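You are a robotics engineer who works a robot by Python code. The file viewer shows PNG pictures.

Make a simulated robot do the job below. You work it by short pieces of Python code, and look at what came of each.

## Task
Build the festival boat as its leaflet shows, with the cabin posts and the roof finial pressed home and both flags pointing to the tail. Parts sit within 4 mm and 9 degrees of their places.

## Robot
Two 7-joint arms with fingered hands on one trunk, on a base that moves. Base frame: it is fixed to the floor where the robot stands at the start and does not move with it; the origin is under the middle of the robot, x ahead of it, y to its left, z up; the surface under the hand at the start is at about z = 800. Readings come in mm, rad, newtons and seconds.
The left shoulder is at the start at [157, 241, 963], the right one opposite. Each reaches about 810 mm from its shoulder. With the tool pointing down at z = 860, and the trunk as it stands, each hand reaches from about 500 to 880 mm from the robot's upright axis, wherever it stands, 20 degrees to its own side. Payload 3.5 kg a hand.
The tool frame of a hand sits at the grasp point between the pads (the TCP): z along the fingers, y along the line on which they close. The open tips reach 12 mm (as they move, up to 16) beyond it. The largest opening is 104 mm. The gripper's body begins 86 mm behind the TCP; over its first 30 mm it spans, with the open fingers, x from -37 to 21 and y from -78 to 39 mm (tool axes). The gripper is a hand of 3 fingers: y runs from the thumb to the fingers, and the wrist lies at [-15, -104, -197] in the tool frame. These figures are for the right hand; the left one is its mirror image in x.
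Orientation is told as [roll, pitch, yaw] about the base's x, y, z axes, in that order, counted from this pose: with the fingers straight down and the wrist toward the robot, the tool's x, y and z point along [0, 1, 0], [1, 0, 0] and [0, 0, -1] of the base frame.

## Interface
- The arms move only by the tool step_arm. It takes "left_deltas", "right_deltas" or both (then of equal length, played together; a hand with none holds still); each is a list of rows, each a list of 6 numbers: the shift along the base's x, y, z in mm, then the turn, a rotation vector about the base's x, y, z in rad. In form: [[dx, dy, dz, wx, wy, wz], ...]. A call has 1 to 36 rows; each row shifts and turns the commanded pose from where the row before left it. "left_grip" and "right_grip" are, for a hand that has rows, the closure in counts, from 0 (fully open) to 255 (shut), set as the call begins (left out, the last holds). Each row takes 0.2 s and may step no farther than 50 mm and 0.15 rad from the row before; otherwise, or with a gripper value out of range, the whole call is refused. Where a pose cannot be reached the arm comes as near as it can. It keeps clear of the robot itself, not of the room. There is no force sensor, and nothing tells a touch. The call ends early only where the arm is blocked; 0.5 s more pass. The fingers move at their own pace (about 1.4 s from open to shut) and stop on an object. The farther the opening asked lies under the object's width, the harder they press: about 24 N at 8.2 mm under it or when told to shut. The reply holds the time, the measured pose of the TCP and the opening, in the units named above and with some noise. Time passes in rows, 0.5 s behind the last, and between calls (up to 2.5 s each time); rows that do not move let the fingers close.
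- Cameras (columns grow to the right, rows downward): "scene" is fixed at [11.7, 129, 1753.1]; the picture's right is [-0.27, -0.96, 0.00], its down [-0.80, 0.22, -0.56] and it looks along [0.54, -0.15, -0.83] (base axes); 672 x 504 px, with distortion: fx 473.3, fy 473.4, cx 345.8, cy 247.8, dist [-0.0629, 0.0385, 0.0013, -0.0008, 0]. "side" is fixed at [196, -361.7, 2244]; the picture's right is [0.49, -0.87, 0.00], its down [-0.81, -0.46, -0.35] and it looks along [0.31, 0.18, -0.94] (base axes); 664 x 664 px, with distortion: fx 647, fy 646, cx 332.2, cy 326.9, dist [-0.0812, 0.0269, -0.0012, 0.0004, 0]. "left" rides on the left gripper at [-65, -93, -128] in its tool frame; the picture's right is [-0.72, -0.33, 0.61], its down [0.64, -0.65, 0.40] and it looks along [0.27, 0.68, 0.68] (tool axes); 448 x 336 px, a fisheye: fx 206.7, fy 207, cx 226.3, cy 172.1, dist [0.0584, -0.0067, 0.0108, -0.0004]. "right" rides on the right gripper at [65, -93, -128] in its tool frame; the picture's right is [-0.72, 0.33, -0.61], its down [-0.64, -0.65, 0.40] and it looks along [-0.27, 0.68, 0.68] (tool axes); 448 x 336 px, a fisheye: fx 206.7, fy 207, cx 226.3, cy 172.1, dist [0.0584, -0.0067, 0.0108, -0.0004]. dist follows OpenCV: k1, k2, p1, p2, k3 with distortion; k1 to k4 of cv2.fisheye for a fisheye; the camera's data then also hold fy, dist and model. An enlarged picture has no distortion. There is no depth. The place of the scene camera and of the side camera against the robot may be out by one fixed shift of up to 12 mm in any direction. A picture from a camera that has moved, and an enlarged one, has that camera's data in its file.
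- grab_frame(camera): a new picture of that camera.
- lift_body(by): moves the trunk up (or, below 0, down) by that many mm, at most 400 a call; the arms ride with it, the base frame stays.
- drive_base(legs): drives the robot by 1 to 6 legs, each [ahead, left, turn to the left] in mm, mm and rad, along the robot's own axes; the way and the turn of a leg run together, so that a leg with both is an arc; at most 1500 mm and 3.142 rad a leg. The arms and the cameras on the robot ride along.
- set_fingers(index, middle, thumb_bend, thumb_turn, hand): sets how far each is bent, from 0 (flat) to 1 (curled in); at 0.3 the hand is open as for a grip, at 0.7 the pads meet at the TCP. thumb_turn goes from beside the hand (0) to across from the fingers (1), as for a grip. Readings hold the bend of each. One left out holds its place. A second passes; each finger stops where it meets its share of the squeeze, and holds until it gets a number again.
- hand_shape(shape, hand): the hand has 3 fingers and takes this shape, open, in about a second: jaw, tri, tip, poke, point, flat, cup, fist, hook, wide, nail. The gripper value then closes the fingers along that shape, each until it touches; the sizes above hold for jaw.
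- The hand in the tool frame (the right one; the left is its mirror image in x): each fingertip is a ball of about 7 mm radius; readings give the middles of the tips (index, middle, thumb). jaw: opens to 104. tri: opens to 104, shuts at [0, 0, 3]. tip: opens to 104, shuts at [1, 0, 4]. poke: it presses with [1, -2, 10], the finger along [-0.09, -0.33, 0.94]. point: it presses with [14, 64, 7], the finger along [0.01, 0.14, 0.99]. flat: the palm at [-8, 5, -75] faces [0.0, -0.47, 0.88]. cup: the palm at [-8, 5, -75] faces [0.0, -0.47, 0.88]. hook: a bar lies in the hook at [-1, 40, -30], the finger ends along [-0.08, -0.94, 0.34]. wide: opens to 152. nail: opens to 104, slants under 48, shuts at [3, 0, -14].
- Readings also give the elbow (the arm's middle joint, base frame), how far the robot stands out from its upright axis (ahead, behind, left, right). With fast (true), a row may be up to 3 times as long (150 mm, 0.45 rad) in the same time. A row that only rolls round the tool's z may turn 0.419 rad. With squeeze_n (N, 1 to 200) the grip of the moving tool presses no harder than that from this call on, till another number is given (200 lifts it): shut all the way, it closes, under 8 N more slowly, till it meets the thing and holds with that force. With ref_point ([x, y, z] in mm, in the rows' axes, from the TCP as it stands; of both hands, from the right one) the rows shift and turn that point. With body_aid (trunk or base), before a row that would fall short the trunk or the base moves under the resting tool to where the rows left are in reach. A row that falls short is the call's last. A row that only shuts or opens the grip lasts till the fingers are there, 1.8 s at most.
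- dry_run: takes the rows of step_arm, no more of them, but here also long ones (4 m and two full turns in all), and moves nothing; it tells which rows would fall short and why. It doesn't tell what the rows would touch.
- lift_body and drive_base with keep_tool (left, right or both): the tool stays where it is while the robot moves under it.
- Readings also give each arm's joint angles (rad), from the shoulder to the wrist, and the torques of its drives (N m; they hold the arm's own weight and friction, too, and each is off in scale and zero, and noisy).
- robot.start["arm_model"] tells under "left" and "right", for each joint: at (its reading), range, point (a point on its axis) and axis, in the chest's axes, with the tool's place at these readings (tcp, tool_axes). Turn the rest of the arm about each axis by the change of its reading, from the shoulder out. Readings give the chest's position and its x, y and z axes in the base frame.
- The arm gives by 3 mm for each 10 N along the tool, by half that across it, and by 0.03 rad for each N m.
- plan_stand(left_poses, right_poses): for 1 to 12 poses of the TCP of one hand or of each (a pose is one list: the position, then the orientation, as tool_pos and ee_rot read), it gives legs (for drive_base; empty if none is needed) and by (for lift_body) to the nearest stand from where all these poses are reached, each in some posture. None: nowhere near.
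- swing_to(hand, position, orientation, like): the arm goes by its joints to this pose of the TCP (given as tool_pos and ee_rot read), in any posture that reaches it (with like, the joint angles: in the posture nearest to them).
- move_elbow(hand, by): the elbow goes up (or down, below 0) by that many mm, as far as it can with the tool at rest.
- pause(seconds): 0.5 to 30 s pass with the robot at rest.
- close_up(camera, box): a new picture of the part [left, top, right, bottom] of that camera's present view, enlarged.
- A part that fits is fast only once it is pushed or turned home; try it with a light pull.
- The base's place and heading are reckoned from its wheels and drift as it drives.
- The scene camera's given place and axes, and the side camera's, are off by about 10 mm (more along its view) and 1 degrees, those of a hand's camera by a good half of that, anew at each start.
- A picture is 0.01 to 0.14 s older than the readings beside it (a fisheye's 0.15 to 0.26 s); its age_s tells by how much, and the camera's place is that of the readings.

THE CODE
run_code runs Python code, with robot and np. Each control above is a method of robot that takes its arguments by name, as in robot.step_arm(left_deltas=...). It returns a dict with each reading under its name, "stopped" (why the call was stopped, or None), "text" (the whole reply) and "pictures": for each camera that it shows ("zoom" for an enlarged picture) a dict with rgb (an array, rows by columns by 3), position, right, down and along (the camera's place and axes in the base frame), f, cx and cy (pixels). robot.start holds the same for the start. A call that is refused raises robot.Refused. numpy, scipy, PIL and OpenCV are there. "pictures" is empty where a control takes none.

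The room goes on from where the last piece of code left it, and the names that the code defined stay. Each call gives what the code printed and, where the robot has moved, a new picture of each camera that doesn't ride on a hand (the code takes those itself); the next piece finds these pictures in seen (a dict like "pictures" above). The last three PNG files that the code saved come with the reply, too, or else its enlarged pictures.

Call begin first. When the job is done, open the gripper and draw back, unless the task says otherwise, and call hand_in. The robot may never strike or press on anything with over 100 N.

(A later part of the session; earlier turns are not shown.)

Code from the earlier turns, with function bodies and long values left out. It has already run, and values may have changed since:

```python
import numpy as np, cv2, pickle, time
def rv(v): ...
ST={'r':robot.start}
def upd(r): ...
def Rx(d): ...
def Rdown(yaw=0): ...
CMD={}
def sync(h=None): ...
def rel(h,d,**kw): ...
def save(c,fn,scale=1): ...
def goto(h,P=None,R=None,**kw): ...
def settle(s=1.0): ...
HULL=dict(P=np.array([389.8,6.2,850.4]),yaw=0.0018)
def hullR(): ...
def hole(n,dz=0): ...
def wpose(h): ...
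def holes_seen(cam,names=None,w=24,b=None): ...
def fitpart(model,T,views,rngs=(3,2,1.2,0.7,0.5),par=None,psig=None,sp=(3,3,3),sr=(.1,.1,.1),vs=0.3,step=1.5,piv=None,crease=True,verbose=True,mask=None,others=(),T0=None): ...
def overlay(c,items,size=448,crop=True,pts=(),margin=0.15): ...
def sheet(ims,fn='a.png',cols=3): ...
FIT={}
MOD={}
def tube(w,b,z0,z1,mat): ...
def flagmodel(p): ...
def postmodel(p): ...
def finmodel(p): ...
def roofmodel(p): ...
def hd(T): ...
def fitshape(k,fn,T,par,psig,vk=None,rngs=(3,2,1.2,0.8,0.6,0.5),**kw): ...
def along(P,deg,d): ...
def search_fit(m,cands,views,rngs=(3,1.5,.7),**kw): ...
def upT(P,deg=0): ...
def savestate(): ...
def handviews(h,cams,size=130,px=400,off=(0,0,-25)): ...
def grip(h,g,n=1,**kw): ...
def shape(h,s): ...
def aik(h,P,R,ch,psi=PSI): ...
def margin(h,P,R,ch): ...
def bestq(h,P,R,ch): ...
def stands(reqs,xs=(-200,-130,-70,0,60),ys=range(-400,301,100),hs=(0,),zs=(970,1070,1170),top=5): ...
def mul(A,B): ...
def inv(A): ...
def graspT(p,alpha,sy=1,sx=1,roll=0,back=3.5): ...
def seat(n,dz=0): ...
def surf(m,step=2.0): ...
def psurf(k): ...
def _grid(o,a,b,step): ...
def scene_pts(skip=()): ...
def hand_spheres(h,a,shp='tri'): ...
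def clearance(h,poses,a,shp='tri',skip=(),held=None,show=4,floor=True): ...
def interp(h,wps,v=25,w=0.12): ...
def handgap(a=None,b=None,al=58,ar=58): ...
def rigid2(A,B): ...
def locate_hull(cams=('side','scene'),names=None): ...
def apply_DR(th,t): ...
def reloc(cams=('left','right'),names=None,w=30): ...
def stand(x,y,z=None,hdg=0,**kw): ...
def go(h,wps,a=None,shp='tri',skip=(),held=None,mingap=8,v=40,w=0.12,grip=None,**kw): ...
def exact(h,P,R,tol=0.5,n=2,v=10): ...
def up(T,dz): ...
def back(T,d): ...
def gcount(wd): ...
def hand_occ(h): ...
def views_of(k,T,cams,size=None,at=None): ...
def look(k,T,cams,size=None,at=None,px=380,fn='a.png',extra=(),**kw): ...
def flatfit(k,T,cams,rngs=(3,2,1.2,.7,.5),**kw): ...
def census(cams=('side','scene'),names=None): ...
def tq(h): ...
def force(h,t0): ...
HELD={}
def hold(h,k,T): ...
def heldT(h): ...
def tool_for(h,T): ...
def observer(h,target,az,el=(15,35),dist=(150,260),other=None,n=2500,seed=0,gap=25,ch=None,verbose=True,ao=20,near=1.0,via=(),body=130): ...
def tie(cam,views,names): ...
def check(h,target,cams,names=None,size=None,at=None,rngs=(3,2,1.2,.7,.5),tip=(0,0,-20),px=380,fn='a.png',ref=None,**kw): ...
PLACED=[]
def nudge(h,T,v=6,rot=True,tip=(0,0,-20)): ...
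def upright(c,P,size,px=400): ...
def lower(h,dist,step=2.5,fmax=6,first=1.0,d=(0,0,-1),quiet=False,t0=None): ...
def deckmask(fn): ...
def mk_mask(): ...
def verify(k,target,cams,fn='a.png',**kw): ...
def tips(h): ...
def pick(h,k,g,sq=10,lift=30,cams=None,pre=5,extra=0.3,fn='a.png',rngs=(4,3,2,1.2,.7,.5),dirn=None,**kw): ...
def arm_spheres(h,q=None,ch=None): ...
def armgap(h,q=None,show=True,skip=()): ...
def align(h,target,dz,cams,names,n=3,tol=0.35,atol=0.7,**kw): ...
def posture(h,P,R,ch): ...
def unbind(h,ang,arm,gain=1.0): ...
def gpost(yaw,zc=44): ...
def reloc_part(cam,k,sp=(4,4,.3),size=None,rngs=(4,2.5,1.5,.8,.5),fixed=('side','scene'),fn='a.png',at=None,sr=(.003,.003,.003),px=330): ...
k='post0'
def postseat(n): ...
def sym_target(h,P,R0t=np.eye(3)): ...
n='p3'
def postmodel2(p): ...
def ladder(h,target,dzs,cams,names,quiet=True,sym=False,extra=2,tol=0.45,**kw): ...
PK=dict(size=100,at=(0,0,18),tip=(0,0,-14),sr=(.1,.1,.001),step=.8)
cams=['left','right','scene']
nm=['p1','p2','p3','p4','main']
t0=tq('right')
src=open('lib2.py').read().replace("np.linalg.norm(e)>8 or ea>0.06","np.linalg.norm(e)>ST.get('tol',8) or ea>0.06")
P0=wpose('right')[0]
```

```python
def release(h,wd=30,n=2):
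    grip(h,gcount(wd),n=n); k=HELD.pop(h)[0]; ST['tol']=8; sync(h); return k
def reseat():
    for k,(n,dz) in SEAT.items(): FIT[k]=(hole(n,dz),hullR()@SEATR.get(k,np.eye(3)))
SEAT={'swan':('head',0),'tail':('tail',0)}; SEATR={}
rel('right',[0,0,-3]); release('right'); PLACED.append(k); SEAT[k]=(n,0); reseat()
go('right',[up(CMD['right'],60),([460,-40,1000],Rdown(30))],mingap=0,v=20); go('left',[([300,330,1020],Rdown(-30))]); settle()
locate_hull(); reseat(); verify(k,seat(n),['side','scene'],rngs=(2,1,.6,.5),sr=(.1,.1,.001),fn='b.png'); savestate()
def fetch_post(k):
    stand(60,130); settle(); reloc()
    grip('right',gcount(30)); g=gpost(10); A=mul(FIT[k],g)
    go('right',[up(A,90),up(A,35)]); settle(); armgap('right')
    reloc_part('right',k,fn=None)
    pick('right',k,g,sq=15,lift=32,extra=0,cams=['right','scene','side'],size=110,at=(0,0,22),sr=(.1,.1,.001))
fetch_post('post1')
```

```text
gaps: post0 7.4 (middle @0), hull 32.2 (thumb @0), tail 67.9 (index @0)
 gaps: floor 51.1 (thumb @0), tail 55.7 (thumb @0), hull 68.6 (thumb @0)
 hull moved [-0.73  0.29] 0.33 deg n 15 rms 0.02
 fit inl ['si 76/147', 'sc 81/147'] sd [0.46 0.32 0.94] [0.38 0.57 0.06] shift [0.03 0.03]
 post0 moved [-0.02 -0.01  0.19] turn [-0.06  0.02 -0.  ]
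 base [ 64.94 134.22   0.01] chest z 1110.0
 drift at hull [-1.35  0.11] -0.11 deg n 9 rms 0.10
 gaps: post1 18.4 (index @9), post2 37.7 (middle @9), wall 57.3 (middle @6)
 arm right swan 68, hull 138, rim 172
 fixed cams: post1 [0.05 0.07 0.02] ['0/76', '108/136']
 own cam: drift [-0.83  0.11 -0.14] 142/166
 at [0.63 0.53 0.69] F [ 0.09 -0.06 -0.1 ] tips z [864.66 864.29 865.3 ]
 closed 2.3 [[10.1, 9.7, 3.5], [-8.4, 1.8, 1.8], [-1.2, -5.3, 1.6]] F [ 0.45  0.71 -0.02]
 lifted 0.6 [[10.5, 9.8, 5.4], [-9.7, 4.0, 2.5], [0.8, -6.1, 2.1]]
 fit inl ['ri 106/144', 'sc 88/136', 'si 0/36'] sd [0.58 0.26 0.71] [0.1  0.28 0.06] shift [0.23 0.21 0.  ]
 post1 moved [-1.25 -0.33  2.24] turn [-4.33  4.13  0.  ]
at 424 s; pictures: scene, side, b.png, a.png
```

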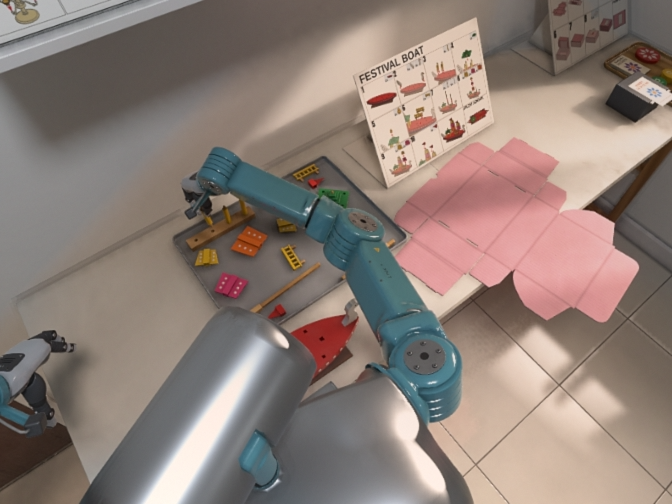

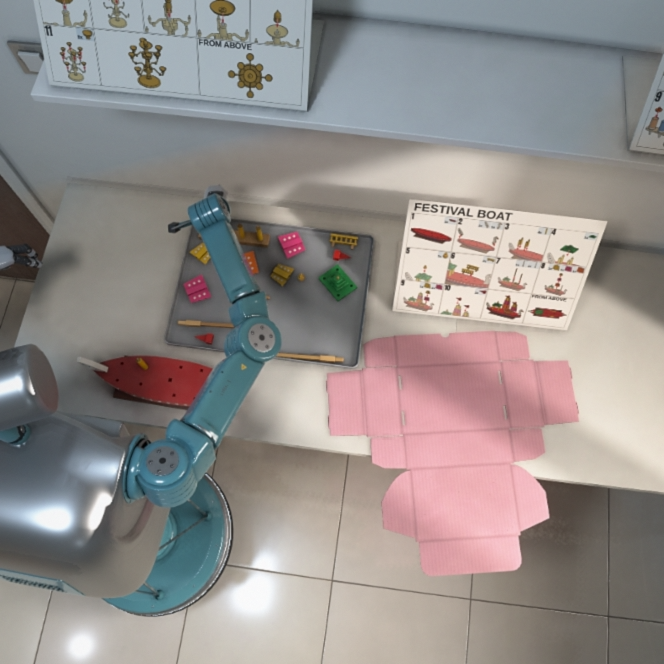

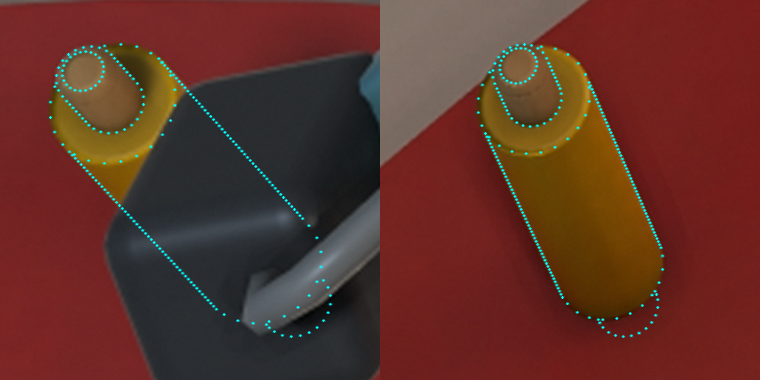

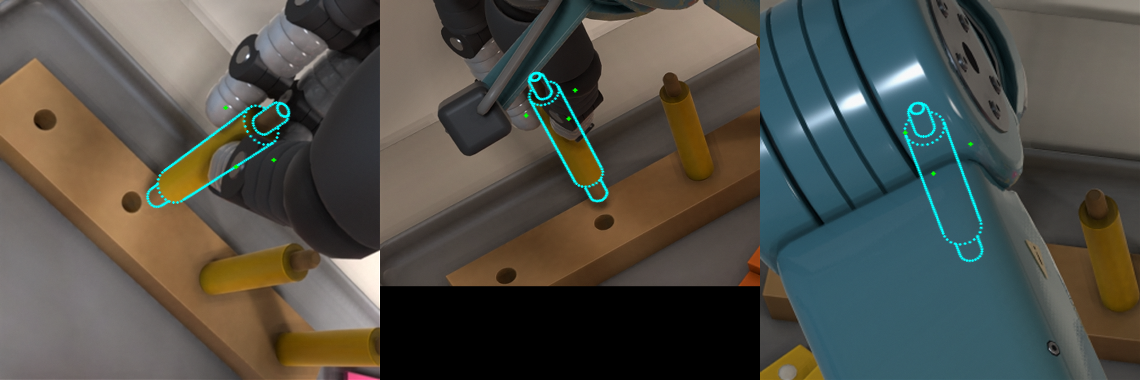

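```python
k='post1'
for i in range(2):
    settle(2); T=look(k,heldT('right'),['right','scene'],size=110,at=(0,0,22),sr=(.1,.1,.001),rngs=(2,1,.6,.5),fn=None); print(ST['r']['right_fingertips'],ST['r']['right_gripper_width']); hold('right',k,T)
def bring_post(k,n,yaw=55,az=(110,200)):
    go('right',[up(wpose('right'),70),([640,40,1000],Rdown(30))],held=HELD['right'],v=30)
    stand(-140,130); settle(); locate_hull(); reseat(); reloc()
    go('right',[(hole(n)+[0,0,150],Rdown(yaw))],held=HELD['right'],v=30)
    tg=sym_target('right',hole(n)); B=tool_for('right',up(tg,28)); go('right',[up(B,60),B],held=HELD['right'],v=15,mingap=5); settle(); FIT[k]=heldT('right')
    O=observer('left',hole(n,25),az,el=(12,35),dist=(140,230),n=3000)
    go('left',[O]); settle(); armgap('left')
    return check('right',sym_target('right',hole(n)),cams,nm,rngs=(4,3,2,1,.6,.5),**PK)
n='p4'; bring_post(k,n,yaw=80,az=(125,200)); print(ST['r']['right_fingertips'])
```

```text
fit inl ['ri 99/144', 'sc 85/137'] sd [0.61 0.27 0.75] [0.1  0.31 0.06] shift [0.21 0.21]
 post1 moved [-0.    0.11 -0.05] turn [ 0.05  0.03 -0.  ]
[[10.5, 9.8, 5.4], [-9.7, 4.0, 2.5], [0.8, -6.1, 2.1]] 0.6
 fit inl ['ri 98/143', 'sc 88/134'] sd [0.59 0.26 0.72] [0.09 0.28 0.06] shift [0.21 0.21]
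 post1 moved [-0.03  0.01 -0.04] turn [ 0.23 -0.19 -0.  ]
[[10.5, 10.6, 4.9], [-8.9, 3.3, 3.4], [0.4, -6.5, 1.7]] 0.1
 gaps: rack 18.7 (part @0), post2 30.7 (middle @0), floor 34.2 (part @0)
 base [-143.76  130.95    0.  ] chest z 1109.0
 hull moved [ 0.   -0.02] -0.00 deg n 12 rms 0.02
 drift at hull [ 2.25 -1.18] -0.02 deg n 16 rms 0.26
 gaps: post0 32.1 (part @4), tail 117.7 (part @8), floor 140.2 (part @8)
 gaps: hull 14.0 (part @4), post0 20.2 (middle @4), floor 64.1 (part @4)
 observer [399.45 234.81 867.77] az,el [127.74  32.41] d 200 margin 0.37 rot 0.42
 gaps: tail 37.0 (index @9), floor 44.0 (thumb @9), hull 60.7 (thumb @9)
 arm left tail 155, hull 203, post0 252
 tie left ['p1', 'p2', 'main'] [-0.35  0.49 -0.4 ]
 tie right ['p2', 'main'] [ 0.24  1.08 -0.42]
 fit inl ['le 86/139', 'ri 146/198', 'sc 122/181'] sd [0.11 0.1  0.18] [0.08 0.08 0.06] shift [0.07 0.06 0.06]
 in hand shifted [ 0.94 -0.26 -0.56] [-4.    0.37  0.  ] 
 TIP-target [ 0.85 -2.46 29.07] ang [-3.76  0.18  0.01]
[[9.9, 11.7, 5.5], [-7.9, 2.9, 1.9], [0.3, -5.5, 1.6]]
at 442 s; pictures: scene, side, a.png
```

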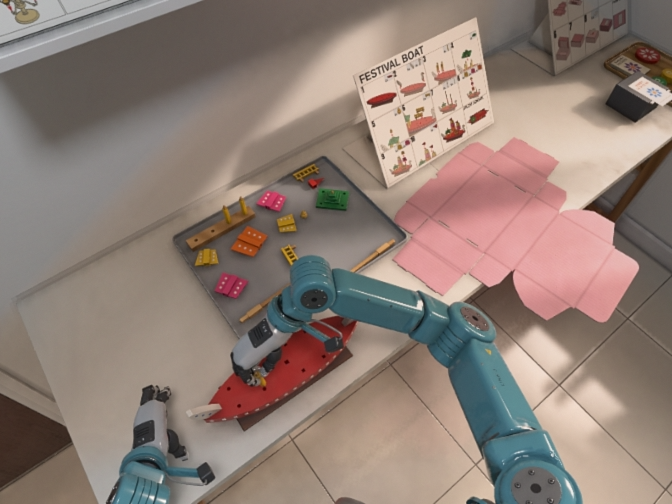

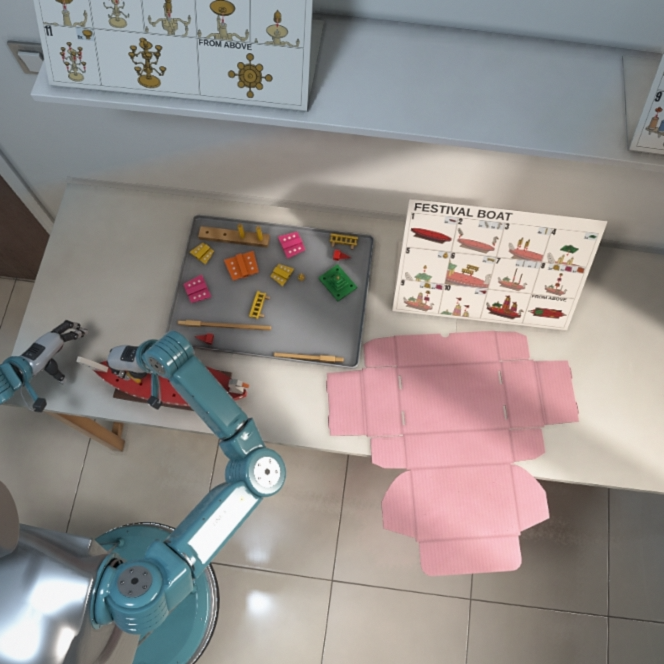

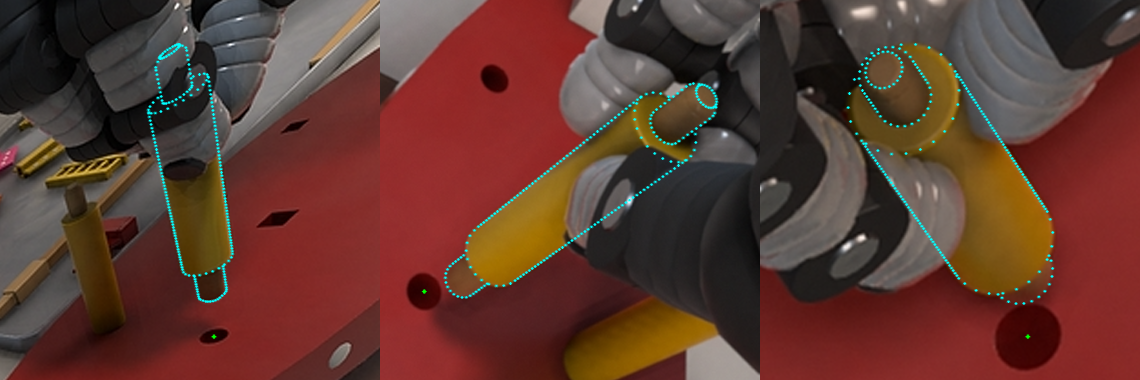

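```python
def insert_post(n):
    e,ang=ladder('right',seat(n),[21,17.5,15.2],cams,nm,sym=True,tol=0.6,fn=None,**PK)
    if np.linalg.norm(e[:2])>0.9: raise RuntimeError('not centred')
    t0=tq('right'); ST['t0']=t0; ok,d=lower('right',e[2]-0.5,step=2.5,fmax=4,t0=t0)
    e,ang=check('right',sym_target('right',hole(n)),cams,nm,rngs=(3,2,1,.6,.5),**PK); print(ST['r']['right_fingertips']); return e,ang
e,ang=insert_post(n)
```

```text
dz 21.0 tip [-1.08  0.77 18.79] ang [-0.23 -0.27 -0.01]
 dz 17.5 tip [-0.53  0.92 18.06] ang [ 1.38  0.55 -0.01]
 dz 15.2 tip [ 0.75  0.22 15.03] ang [-0.01  0.32  0.05]
 tie left ['p1', 'p2', 'main'] [-0.35  0.48 -0.4 ]
 tie right ['p2', 'main'] [-0.54  0.68 -0.63]
 fit inl ['le 50/144', 'ri 141/199', 'sc 112/168'] sd [0.12 0.1  0.23] [0.09 0.09 0.06] shift [0.14 0.06 0.06]
 in hand shifted [-0.33 -0.11 -0.39] [ 0.27 -0.14  0.  ] 
 TIP-target [ 0.5   0.24 14.94] ang [ 0.39 -0.51 -0.02]
 arm right swan 104, hull 159, floor 178
 lower 2.5:[0.2, 0.6, 0.1] 5.0:[0.0, 0.1, -0.3] 7.5:[0.1, 0.2, -0.2] 10.0:[-0.1, 0.3, -0.0] 12.5:[-0.1, 0.9, -0.3] 14.4:[0.2, 0.3, -0.0]
 moved [ -1.06  -0.52 -14.81] cmd 14.444011372760883 F [ 0.24  0.71 -0.44]
 tie left ['p1', 'p2', 'main'] [-0.36  0.47 -0.39]
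 tie right ['p2', 'main'] [0.16 1.5  0.15]
 fit inl ['le 38/98', 'ri 106/170', 'sc 74/148'] sd [0.12 0.12 0.25] [0.2  0.16 0.06] shift [0.05 0.06 0.03]
 in hand shifted [0.81 0.81 1.01] [-0.04 -0.28 -0.  ] 
 TIP-target [0.33 0.5  1.14] ang [ 0.32 -0.8   0.  ]
[[9.9, 10.7, 3.3], [-9.5, 2.4, 2.1], [0.0, -6.2, 2.2]]
at 452 s; pictures: scene, side, a.png
```

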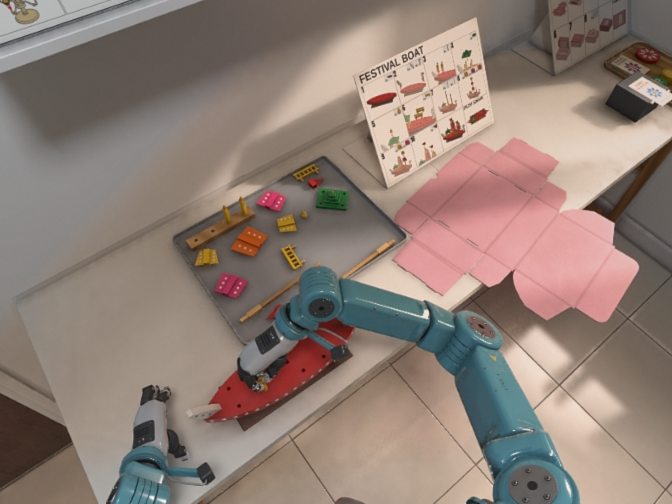

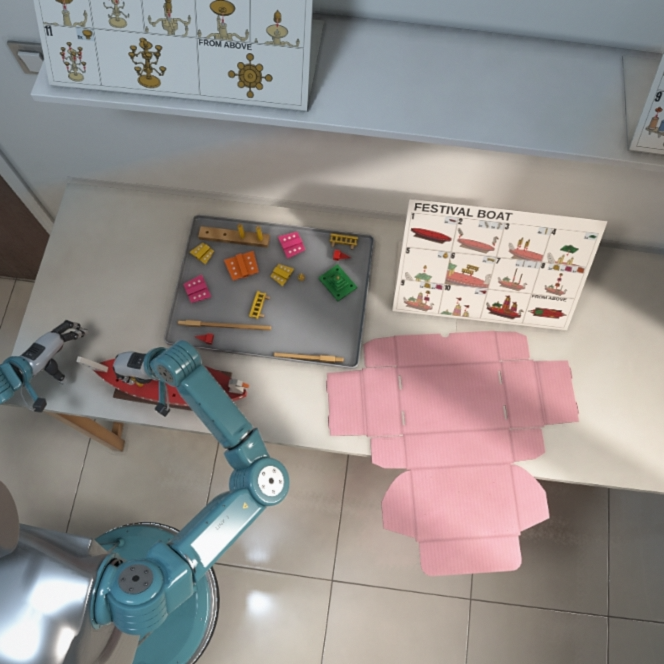

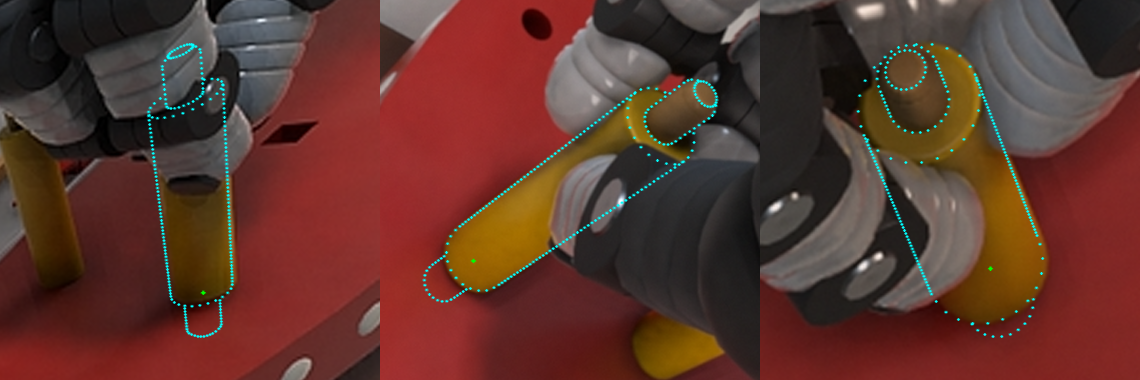

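```python
def press_test(h,target,e0,cams,nm,fmax=15,maxd=14,pull=4.0,**kw):
    ST['tol']=30; t0=ST['t0']
    ok,d=lower(h,maxd,step=1.5,fmax=fmax,t0=t0)
    e,ang=check(h,target(),cams,nm,rngs=(4,3,2,1,.6,.5),fn=None,**kw); z1=e[2]; slip=-(wpose(h)[0][2]-ST['zh'])-(e0-z1)
    rel(h,[0,0,d-e0-max(0,slip-1)],v=2); print(' slip %.1f neutral F'%slip,force(h,t0)); Pn=wpose(h)[0]; up_=0
    while up_<pull:
        rel(h,[0,0,1]); up_+=1; F=force(h,t0); print('  pull',up_,(wpose(h)[0]-Pn),F)
        if F[2]<-4: break
    settle(.5); e,ang=check(h,target(),cams,None,rngs=(4,3,2,1,.6,.5),**kw); print(' pressed z %.2f, pulled z %.2f'%(z1,e[2]),'F',force(h,t0))
    rel(h,[0,0,-up_]); return z1,e[2]
ST['zh']=wpose('right')[0][2]
z1,z2=press_test('right',lambda:sym_target('right',hole(n)),e[2],cams,nm,**PK); print(ST['r']['right_fingertips'])
```

```text
lower 1.5:[0.4, 0.7, -0.3] 3.0:[0.1, -0.2, 3.0] 4.5:[-0.2, -0.4, 5.6] 6.0:[-0.4, -0.5, 7.4] 7.5:[-1.6, -2.4, 9.7] 9.0:[-0.4, -1.2, 10.4] 10.5:[-1.8, -3.1, 13.5] 12.0:[-0.5, -1.3, 12.8] 13.5:[-2.1, -1.2, 12.7] 14.0:[-2.8, -2.6, 10.6]
 moved [ 0.81 -0.45 -7.29] cmd 14.0 F [-2.71 -2.52 10.18]
 tie left ['p1', 'p2'] [0.01 0.56 0.07]
 tie right ['p2'] [-0.68  0.79  0.48]
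 fit inl ['le 28/78', 'ri 89/157', 'sc 65/123'] sd [0.13 0.13 0.25] [0.24 0.19 0.06] shift [0.02 0.03 0.02]
 in hand shifted [-0.39  0.09  6.07] [-0.72  0.85 -0.  ] 
 TIP-target [ 0.62  0.28 -0.05] ang [-0.09 -0.04  0.  ]
 slip 6.1 neutral F [ 0.32 -2.05  0.59]
  pull 1 [ 0.41 -0.16  0.27] [ 0.36 -1.72 -1.62]
  pull 2 [ 0.21 -0.29  0.25] [ 0.3  -1.65 -3.3 ]
  pull 3 [0.12 0.07 0.33] [ 0.1  -2.23 -3.01]
  pull 4 [-0.05  0.21  3.59] [-0.23  0.37 -0.5 ]
 fit inl ['le 26/94', 'ri 81/168', 'sc 67/136'] sd [0.28 0.2  0.61] [0.3  0.3  0.06] shift [0.05 0.39 0.02]
 in hand shifted [ 0.43 -0.97 -1.15] [-0.54 -0.47  0.  ] 
 TIP-target [0.67 0.   3.06] ang [-0.93 -0.42 -0.  ]
 pressed z -0.05, pulled z 3.06 F [-0.25  0.6  -0.05]
[[9.6, 10.2, 5.2], [-10.1, 1.2, 1.4], [-0.2, -5.6, 0.5]]
at 460 s; pictures: scene, side, a.png
```

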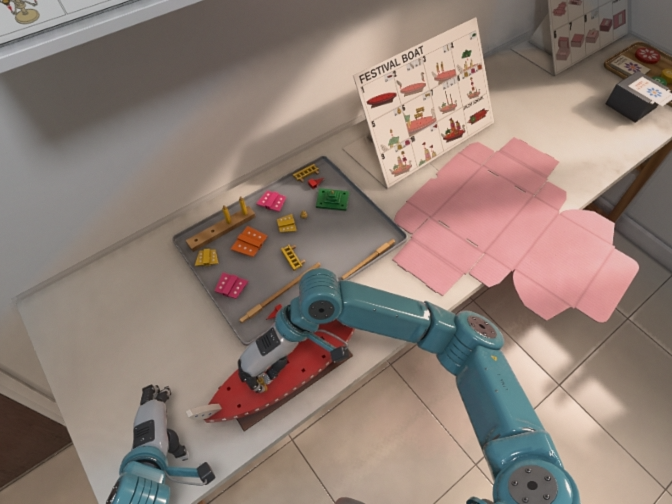

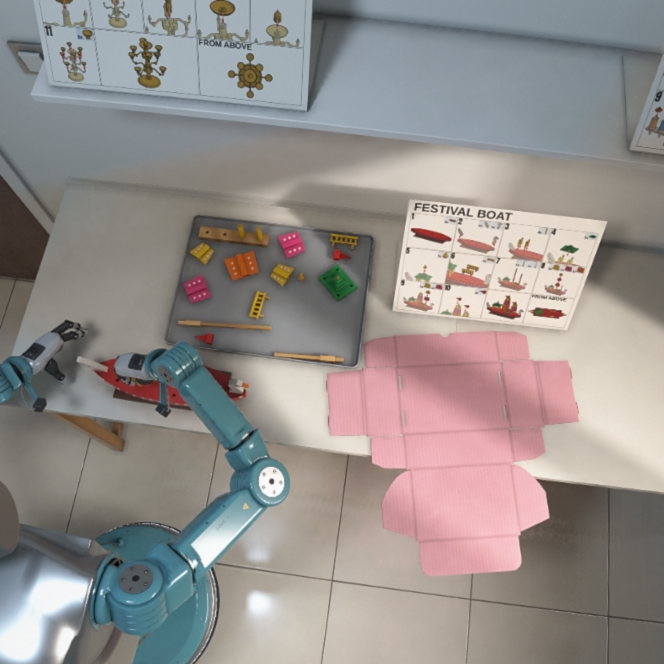

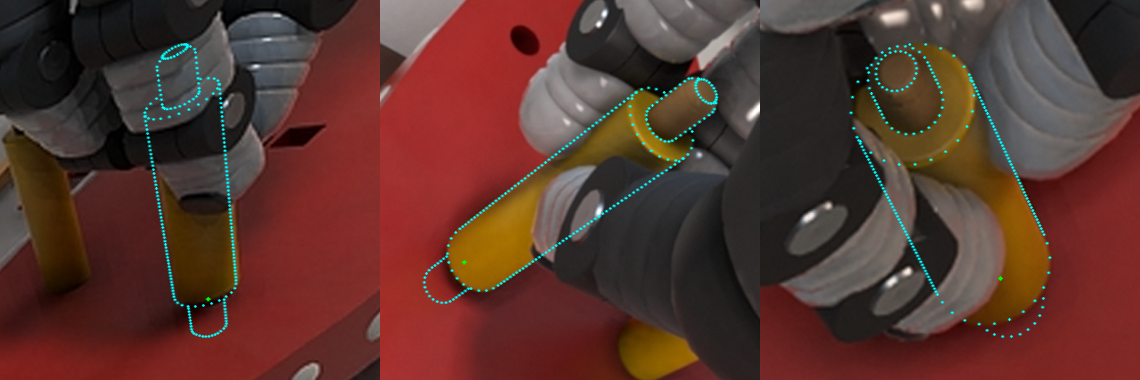

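```python
release('right',26); settle(.5); locate_hull(('scene','side')); reseat(); FIT[k]=seat(n)
T=look(k,seat(n),['left','right','scene'],rngs=(2,1,.6,.5),sr=(.1,.1,.001),fn=None,size=100,at=(0,0,18),step=.8)
def own_fit(h,k,rngs=(3,2,1,.6,.5),sr=(.003,.003,.003),sp=(3,3,.2),**kw):
    "pose of a resting part as the hand's own camera sees it"
    vs=views_of(k,FIT[k],[h],kw.pop('size',None),kw.pop('at',None)); T,info=fitpart(MOD[k],FIT[k],vs,rngs=rngs,sp=sp,sr=sr,mask=mk_mask(),verbose=False,vs=.01,**kw)
    if info['inl'][0]<0.35*info['nvis'][0] or info['inl'][0]<25: save(overlay(vs[0],[(MOD[k],T)]),'a.png'); raise RuntimeError('part not found %s'%info['inl'])
    return T
def centre_on(h,k,g,tol=0.35,n=4,dz=0,gain=0.85,**kw):
    for i in range(n+1):
        T=own_fit(h,k,**kw); A=mul((T[0],FIT[k][1]) if kw.get('sr',(0,0,0))[2]<0.01 else T,g); P,R=wpose(h); e=A[0]+[0,0,dz]-P; print('  centre',e,'tool axes',R.T@e)
        if np.linalg.norm(e[:2])<tol and abs(e[2])<1.2 or i==n: return e
        rel(h,e*[gain,gain,gain if abs(e[2])>0.7 else 0],v=3); settle(.6)
def gpost(yaw,zc=44): R=Rdown(yaw); return np.array([0,0,zc])-3.7*R[:,2]-R@np.array([0.3,-1.5,0]),R
g=gpost(80,42); FIT[k]=(hole(n),np.eye(3)); A=mul(FIT[k],g); goto('right',*A,v=3,w=.05); settle(.6)
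centre_on('right',k,g)
t0=tq('right'); r=grip('right',255,n=4,squeeze_n=20); settle(.5); print(ST['r']['right_fingertips'],r['right_gripper_width'],force('right',t0))
hold('right',k,FIT[k]); e,ang=check('right',sym_target('right',hole(n)),cams,nm,rngs=(3,2,1,.6,.5),**PK)
```

```text
hull moved [0.05 0.06] -0.00 deg n 5 rms 0.01
 fit inl ['le 118/166', 'ri 137/194', 'sc 88/220'] sd [0.21 0.22 0.27] [0.15 0.1  0.06] shift [0.33 0.3  0.44]
 post1 moved [0.14 0.31 0.1 ] turn [ 0.57 -0.22  0.  ]
  centre [-0.36  0.14  0.13] tool axes [ 0.38  0.08 -0.13]
  centre [-0.53  0.23  0.37] tool axes [ 0.56  0.13 -0.37]
  centre [ 0.04 -0.04  0.75] tool axes [-0.05 -0.03 -0.75]
[[8.0, 7.8, 4.0], [-9.7, 8.6, 4.4], [-0.5, -8.1, 3.6]] 2.4 [ 0.36 -2.04 -0.52]
 tie left ['p1', 'p2', 'main'] [-0.06  0.71  0.04]
 tie right ['p2', 'main'] [-0.58  1.04 -0.1 ]
 fit inl ['le 21/147', 'ri 59/157', 'sc 52/133'] sd [0.15 0.12 0.41] [0.19 0.22 0.06] shift [0.03 0.02 0.02]
 in hand shifted [0.88 1.07 0.58] [-0.43 -1.19 -0.  ] 
 TIP-target [1.17 0.96 0.59] ang [-0.43 -1.19 -0.  ]
at 468 s; pictures: scene, side, a.png
```

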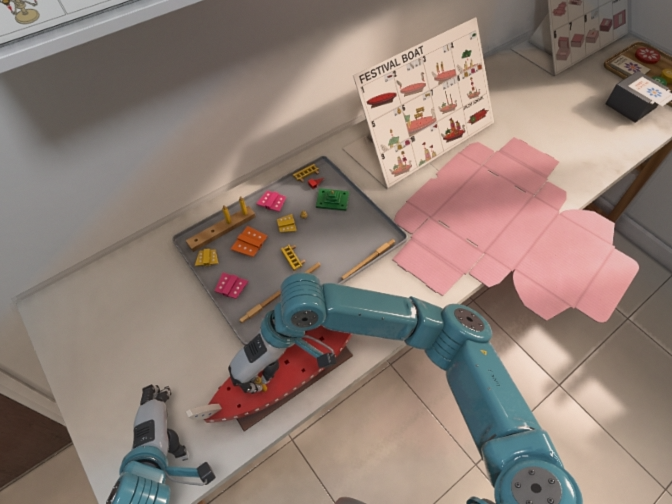

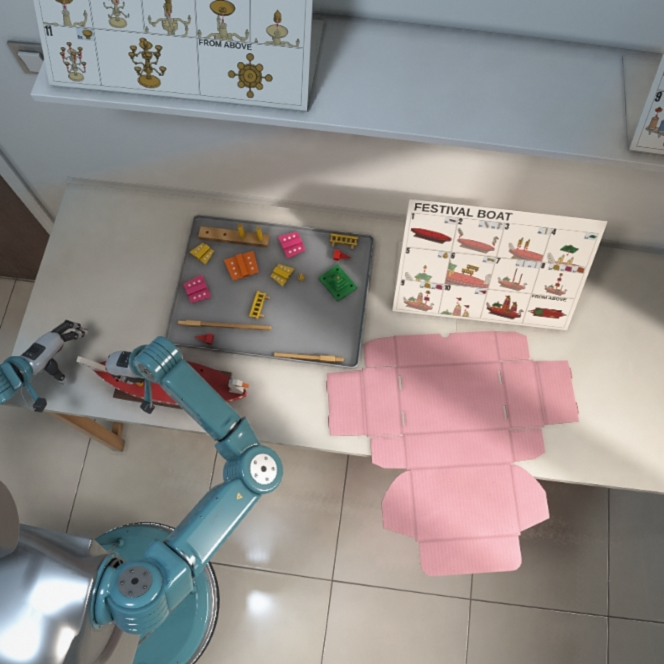

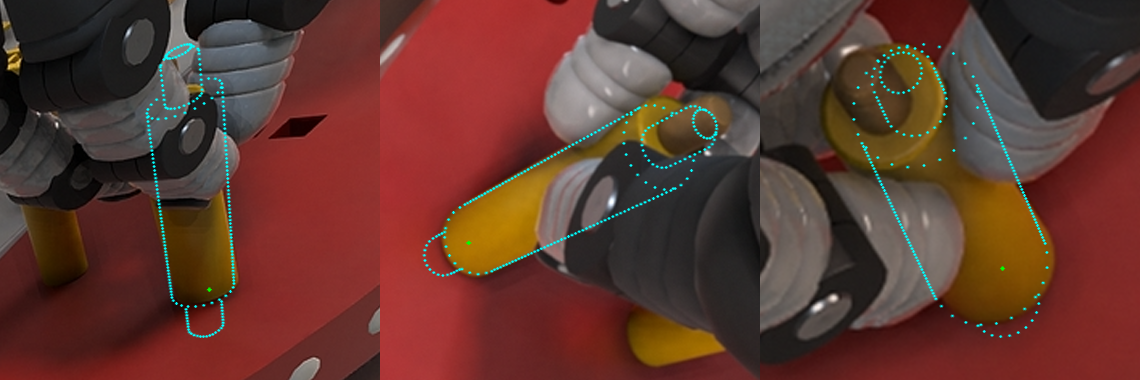

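```python
def gpost(yaw,zc=44): R=Rdown(yaw); return np.array([0,0,zc])-3.7*R[:,2]-R@np.array([0.3,1.8,0]),R
hold('right',k,(hole(n),Rx(-4.5)))
def upright_it(h,n,arm=49,it=3,tol=0.7,**kw):
    for i in range(it):
        e,ang=check(h,sym_target(h,hole(n)),cams,nm,rngs=(3,2,1,.6,.5),**kw)
        if np.abs(ang[:2]).max()<tol or i==it-1: break
        T=FIT[HELD[h][0]]; unbind(h,ang,arm,0.8); hold(h,HELD[h][0],(T[0],rv(-0.8*np.radians(ang))@T[1])); print(' F',force(h,t0))
    return e,ang
e,ang=upright_it('right',n,**PK); print(force('right',t0),ST['r']['right_fingertips'])
```

```text
tie left ['p1', 'p2', 'main'] [-0.06  0.71  0.04]
 tie right ['p2', 'main'] [-0.58  1.04 -0.1 ]
 fit inl ['le 48/139', 'ri 104/171', 'sc 105/144'] sd [0.12 0.1  0.21] [0.1  0.11 0.06] shift [0.09 0.06 0.08]
 in hand shifted [0.3  0.42 1.02] [ 0.53  1.2  -0.  ] 
 TIP-target [ 0.01 -0.55  1.06] ang [-3.97  1.2   0.05]
 F [1.77 1.08 0.38]
 tie left ['p1', 'p2', 'main'] [-0.02  0.72  0.03]
 tie right ['p2', 'main'] [-0.46  0.46 -0.33]
 fit inl ['le 46/140', 'ri 103/171', 'sc 90/143'] sd [0.12 0.1  0.22] [0.12 0.12 0.06] shift [0.08 0.06 0.08]
 in hand shifted [-0.59 -0.05  0.01] [-2.66  0.42 -0.  ] 
 TIP-target [-0.44 -0.48  1.06] ang [-3.45  0.66 -0.  ]
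 F [2.23 1.7  0.27]
 tie left ['p1', 'p2'] [ 0.18  0.6  -0.18]
 tie right ['p2', 'main'] [ 0.    0.87 -0.33]
 fit inl ['le 47/135', 'ri 86/167', 'sc 91/147'] sd [0.12 0.1  0.2 ] [0.11 0.12 0.06] shift [0.06 0.05 0.05]
 in hand shifted [-0.1  -0.37 -0.02] [-0.95 -0.17  0.  ] 
 TIP-target [-0.37 -0.41  1.02] ang [-1.64 -0.04 -0.  ]
[2.23 1.7  0.27] [[9.1, 8.8, 4.0], [-9.7, 8.6, 4.4], [0.6, -6.9, 3.1]]
at 470 s; pictures: scene, side, a.png
```

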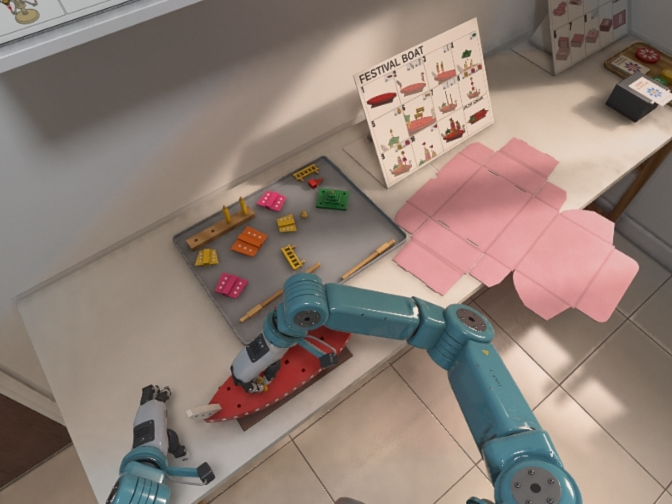

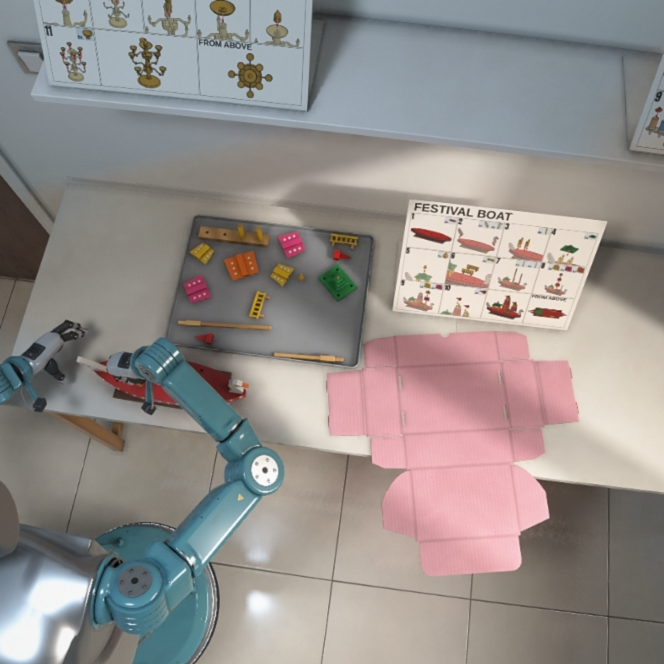

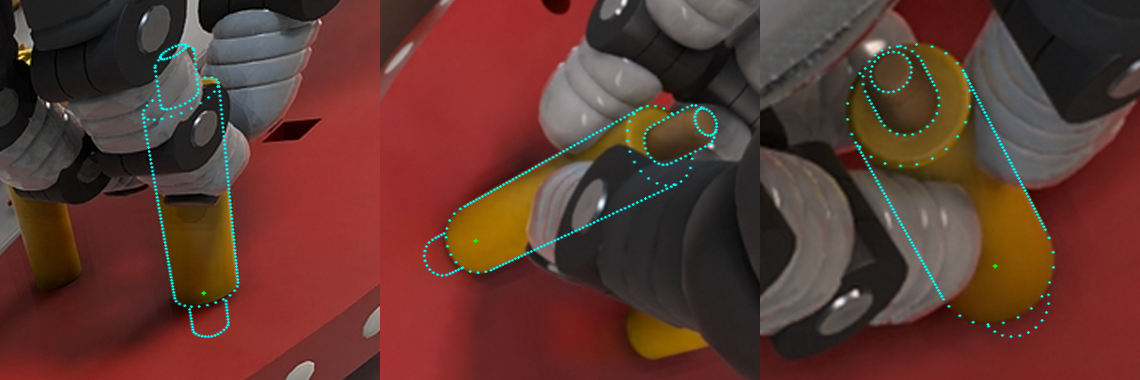

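```python
rel('right',[0,-0.8,-0.5]); ST['t0']=tq('right'); ST['zh']=wpose('right')[0][2]
z1,z2=press_test('right',lambda:sym_target('right',hole(n)),0.6,cams,nm,fmax=22,maxd=20,pull=5,**PK); print(ST['r']['right_fingertips'])
```

```text
lower 1.5:[0.2, -0.1, 2.9] 3.0:[0.0, -0.3, 4.2] 4.5:[-0.3, -0.7, 5.8] 6.0:[-0.5, -1.1, 7.6] 7.5:[-0.3, -1.1, 8.9] 9.0:[1.1, -2.1, 11.8] 10.5:[-0.0, -2.2, 13.6] 12.0:[1.2, -0.7, 16.1] 13.5:[1.3, -0.8, 17.8] 15.0:[-0.0, -3.0, 20.2] 16.5:[-0.2, -3.2, 20.6] 18.0:[0.9, -1.8, 20.2] 19.5:[1.0, -3.8, 18.5] 20.0:[-0.1, -4.8, 18.4]
 moved [-0.25  0.08 -9.32] cmd 20.0 F [-0.09 -4.9  17.48]
 tie left ['p1', 'p2'] [ 0.3   0.25 -0.04]
 tie right ['p2', 'main'] [-0.24  0.78 -0.08]
 fit inl ['le 58/125', 'ri 87/155', 'sc 73/142'] sd [0.17 0.19 0.2 ] [0.34 0.26 0.06] shift [0.03 0.01 0.02]
 in hand shifted [-0.31  0.26  8.59] [ 0.64 -0.39 -0.  ] 
 TIP-target [ 0.44 -0.46  0.03] ang [-0.66 -0.65 -0.01]
 slip 8.8 neutral F [ 0.45 -3.28  1.07]
  pull 1 [0.21 0.18 0.39] [-1.18 -4.64 -0.47]
  pull 2 [-0.59 -0.08  0.52] [-0.51 -2.96 -3.44]
  pull 3 [-1.06  2.47  4.11] [-2.31 -2.04  0.72]
  pull 4 [-0.94  1.47  3.93] [-1.37 -1.62  0.52]
  pull 5 [-1.58  1.84  4.75] [-1.2  -2.62  0.84]
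 fit inl ['le 0/149', 'ri 44/161', 'sc 4/75'] sd [0.51 0.32 0.88] [0.43 0.39 0.06] shift [0.   0.09 0.  ]
 in hand shifted [4.23 0.94 1.32] [ 0.92 -6.94  0.  ] 
 TIP-target [ 4.12 -0.55  6.77] ang [-0.26 -7.13 -0.07]
 pressed z 0.03, pulled z 6.77 F [-3.09 -3.78  0.65]
[[8.3, 4.5, 3.2], [-10.6, 1.8, 1.3], [3.2, -0.1, 0.5]]
at 483 s; pictures: scene, side, a.png
```

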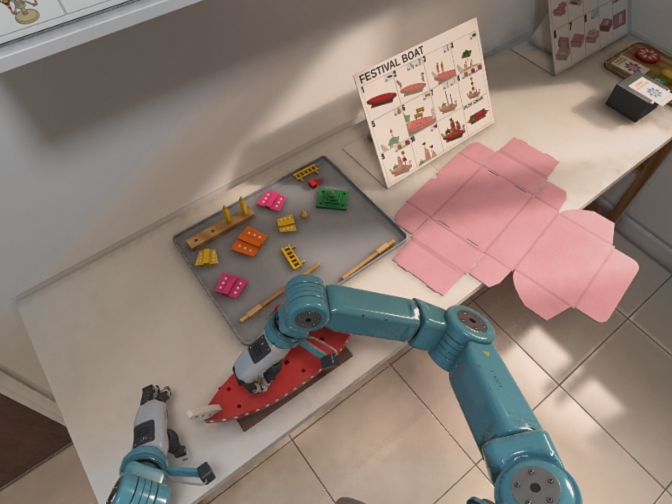

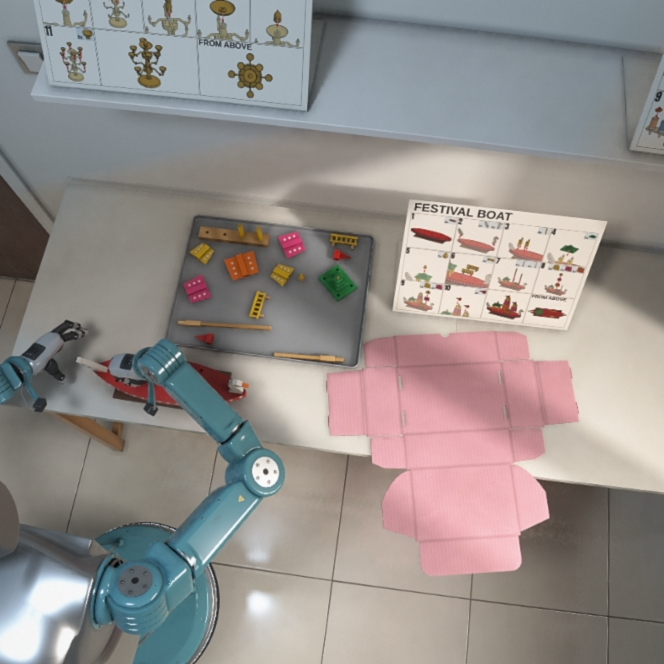

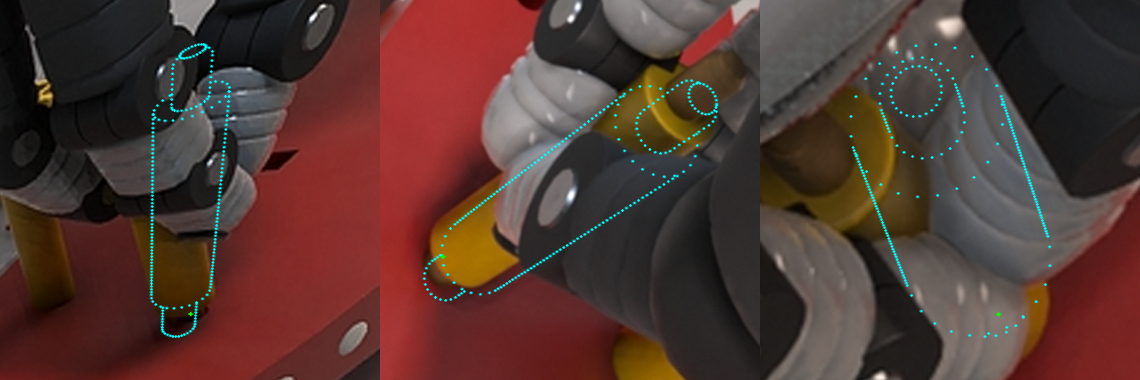

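```python
release('right',26); settle(.5); print(ST['r']['right_fingertips'],force('right',ST['t0']))
FIT[k]=seat(n); vs=views_of(k,FIT[k],['left','right','scene'],100,(0,0,25))
sheet([overlay(v,[(MOD[k],FIT[k])],380,margin=.3) for v in vs]); locate_hull(('scene','side'))
```

```text
[[10.2, 22.0, 3.1], [-9.6, 21.7, 4.7], [0.2, -20.8, 3.3]] [-2.59 -6.47  3.8 ]
 hull: too few holes 0
at 485 s; pictures: scene, side, a.png
```

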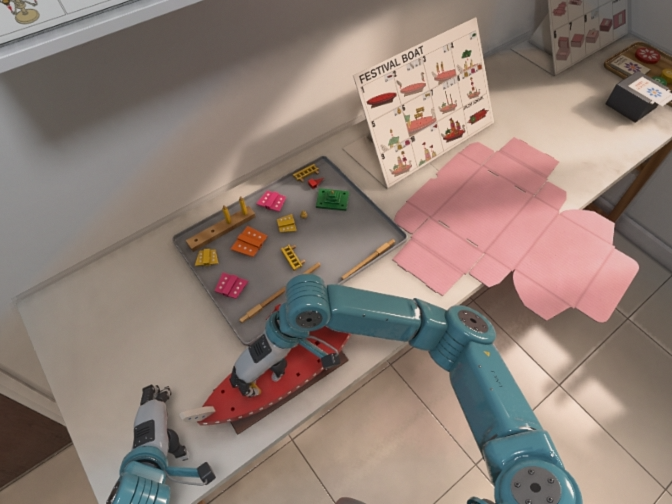

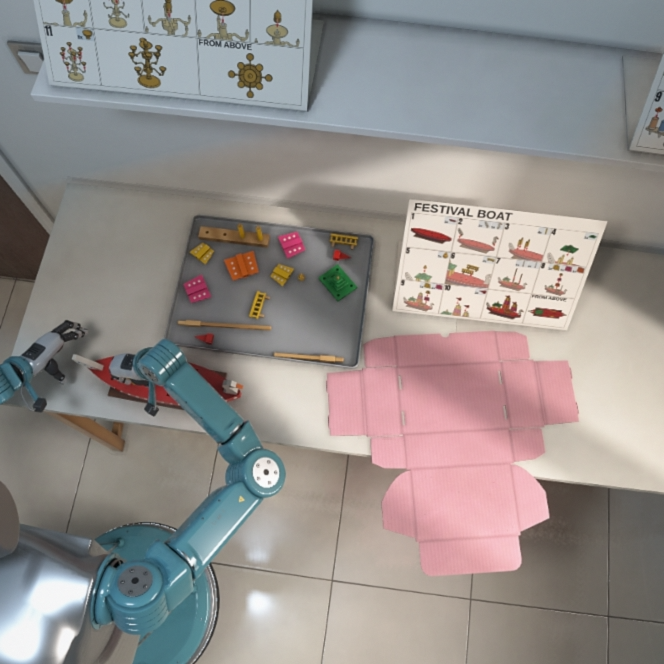

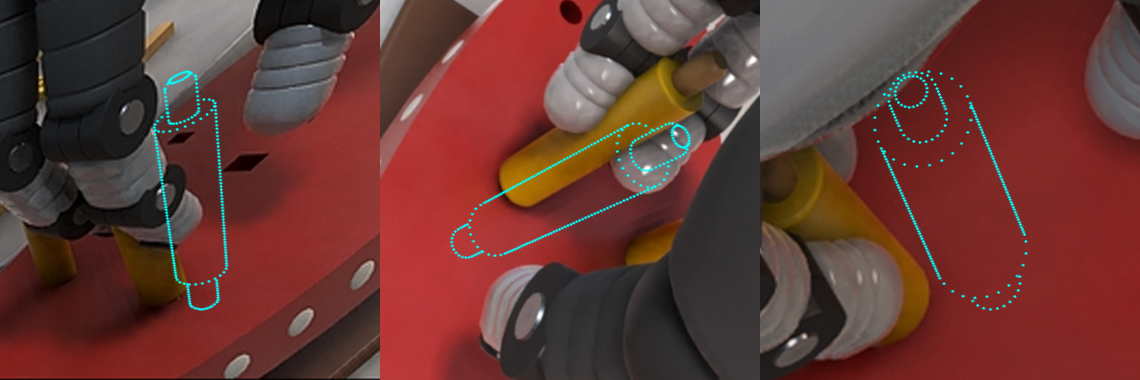

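```python
print(ST['r']['right_bend'])
for b in (0.55,0.48):
    r=upd(robot.set_fingers(index=b,hand='right')); print(r['right_bend'],r['right_fingertips'],force('right',ST['t0']))
settle(.5)
vs=views_of(k,(FIT[k][0]+[0,13,0],FIT[k][1]),['left','right','scene'],110,(0,0,25)); sheet([overlay(v,[],380,crop=False) for v in vs])
```

```text
[0.58, 0.59, 0.61, 1.0]
[0.55, 0.57, 0.6, 1.0] [[10.8, 25.2, 3.8], [-5.7, 22.2, 4.9], [0.2, -20.8, 3.3]] [-1.17 -1.93  0.19]
[0.49, 0.54, 0.61, 1.0] [[8.2, 32.5, 3.6], [-3.9, 25.6, 6.8], [0.2, -20.8, 3.3]] [-1.9  -2.17  0.48]
at 488 s; pictures: scene, side, a.png
```

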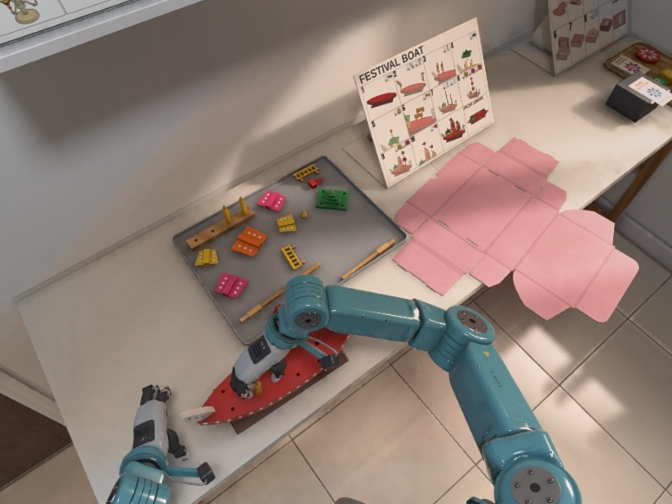

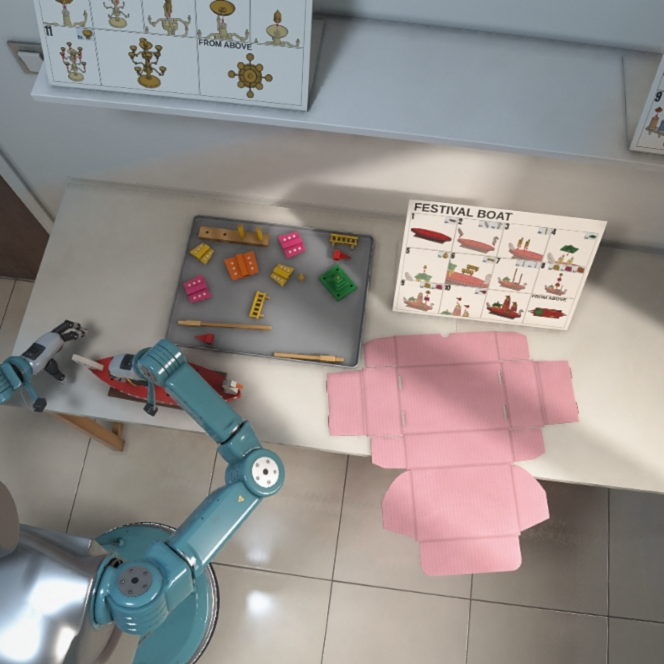

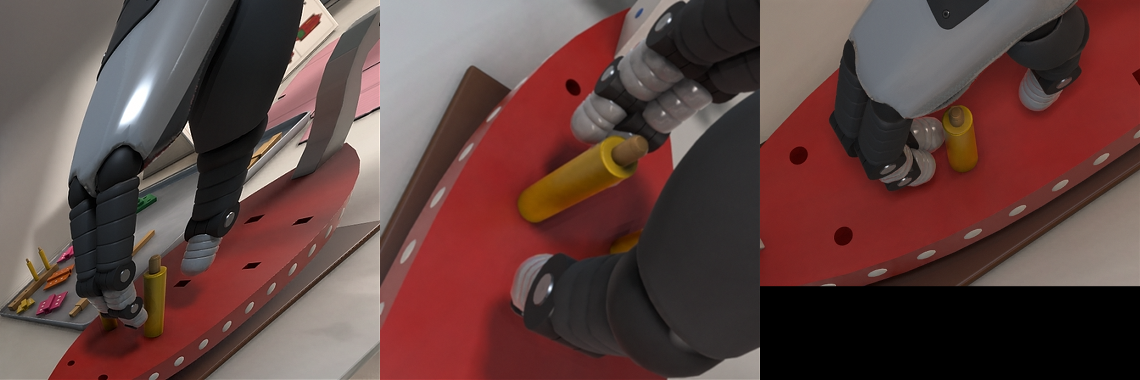

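```python
sync('right'); rel('right',[0,4,0]); rel('right',[0,0,55],v=10); shape('right','tri'); goto('right',[440,-60,1010],Rdown(50)); settle()
HULL['P']=HULL['P']+[0,13,0]
_hs=holes_seen
for i in range(2): locate_hull()
PLACED.append(k); SEAT[k]=(n,0); reseat(); reloc()
for kk in ['post0','post1','swan','tail']:
    T=look(kk,FIT[kk],['side','scene','left','right'],rngs=(2,1,.6,.5),sr=(.1,.1,.001 if kk[0]=='p' else .1),fn='a.png' if kk=='post1' else None,others=[(MOD[o],FIT[o]) for o in PLACED if o!=kk],vs=[.1,.1,.5,.5][:len(views_of(kk,FIT[kk],['side','scene','left','right']))])
print(HULL)
```

```text
hull moved [-0.71 -0.88] -1.08 deg n 16 rms 0.01
 hull moved [0. 0.] -0.00 deg n 16 rms 0.02
 drift at hull [-0.48  0.35] -0.07 deg n 14 rms 0.41
 fit inl ['si 112/147', 'sc 76/150', 'le 112/150', 'ri 95/143'] sd [0.13 0.13 0.3 ] [0.17 0.12 0.06] shift [0.02 0.01 0.37 0.37]
 post0 moved [0.28 0.3  0.29] turn [ 0.33 -0.32 -0.  ]
 fit inl ['si 126/146', 'sc 88/148', 'le 102/138', 'ri 108/143'] sd [0.12 0.11 0.3 ] [0.14 0.1  0.06] shift [0.02 0.03 0.28 0.45]
 post1 moved [-0.44 -0.41  0.22] turn [-0.03  0.02 -0.  ]
 fit inl ['si 0/166', 'sc 158/215', 'le 145/180', 'ri 142/184'] sd [0.2  0.18 0.47] [0.13 0.07 0.15] shift [0.   0.01 0.41 0.34]
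 swan moved [-0.01  0.02  0.55] turn [ 0.08  0.1  -0.24]
 fit inl ['si 143/163', 'sc 140/162', 'le 120/173', 'ri 158/173'] sd [0.13 0.13 0.32] [0.1  0.1  0.12] shift [0.04 0.01 0.76 0.5 ]
 tail moved [-0.14 -0.38  0.3 ] turn [-0.13 -0.07  0.23]
{'P': array([388.42,  18.51, 850.07]), 'yaw': np.float64(-0.011621344009804599)}
at 493 s; pictures: scene, side, a.png
```

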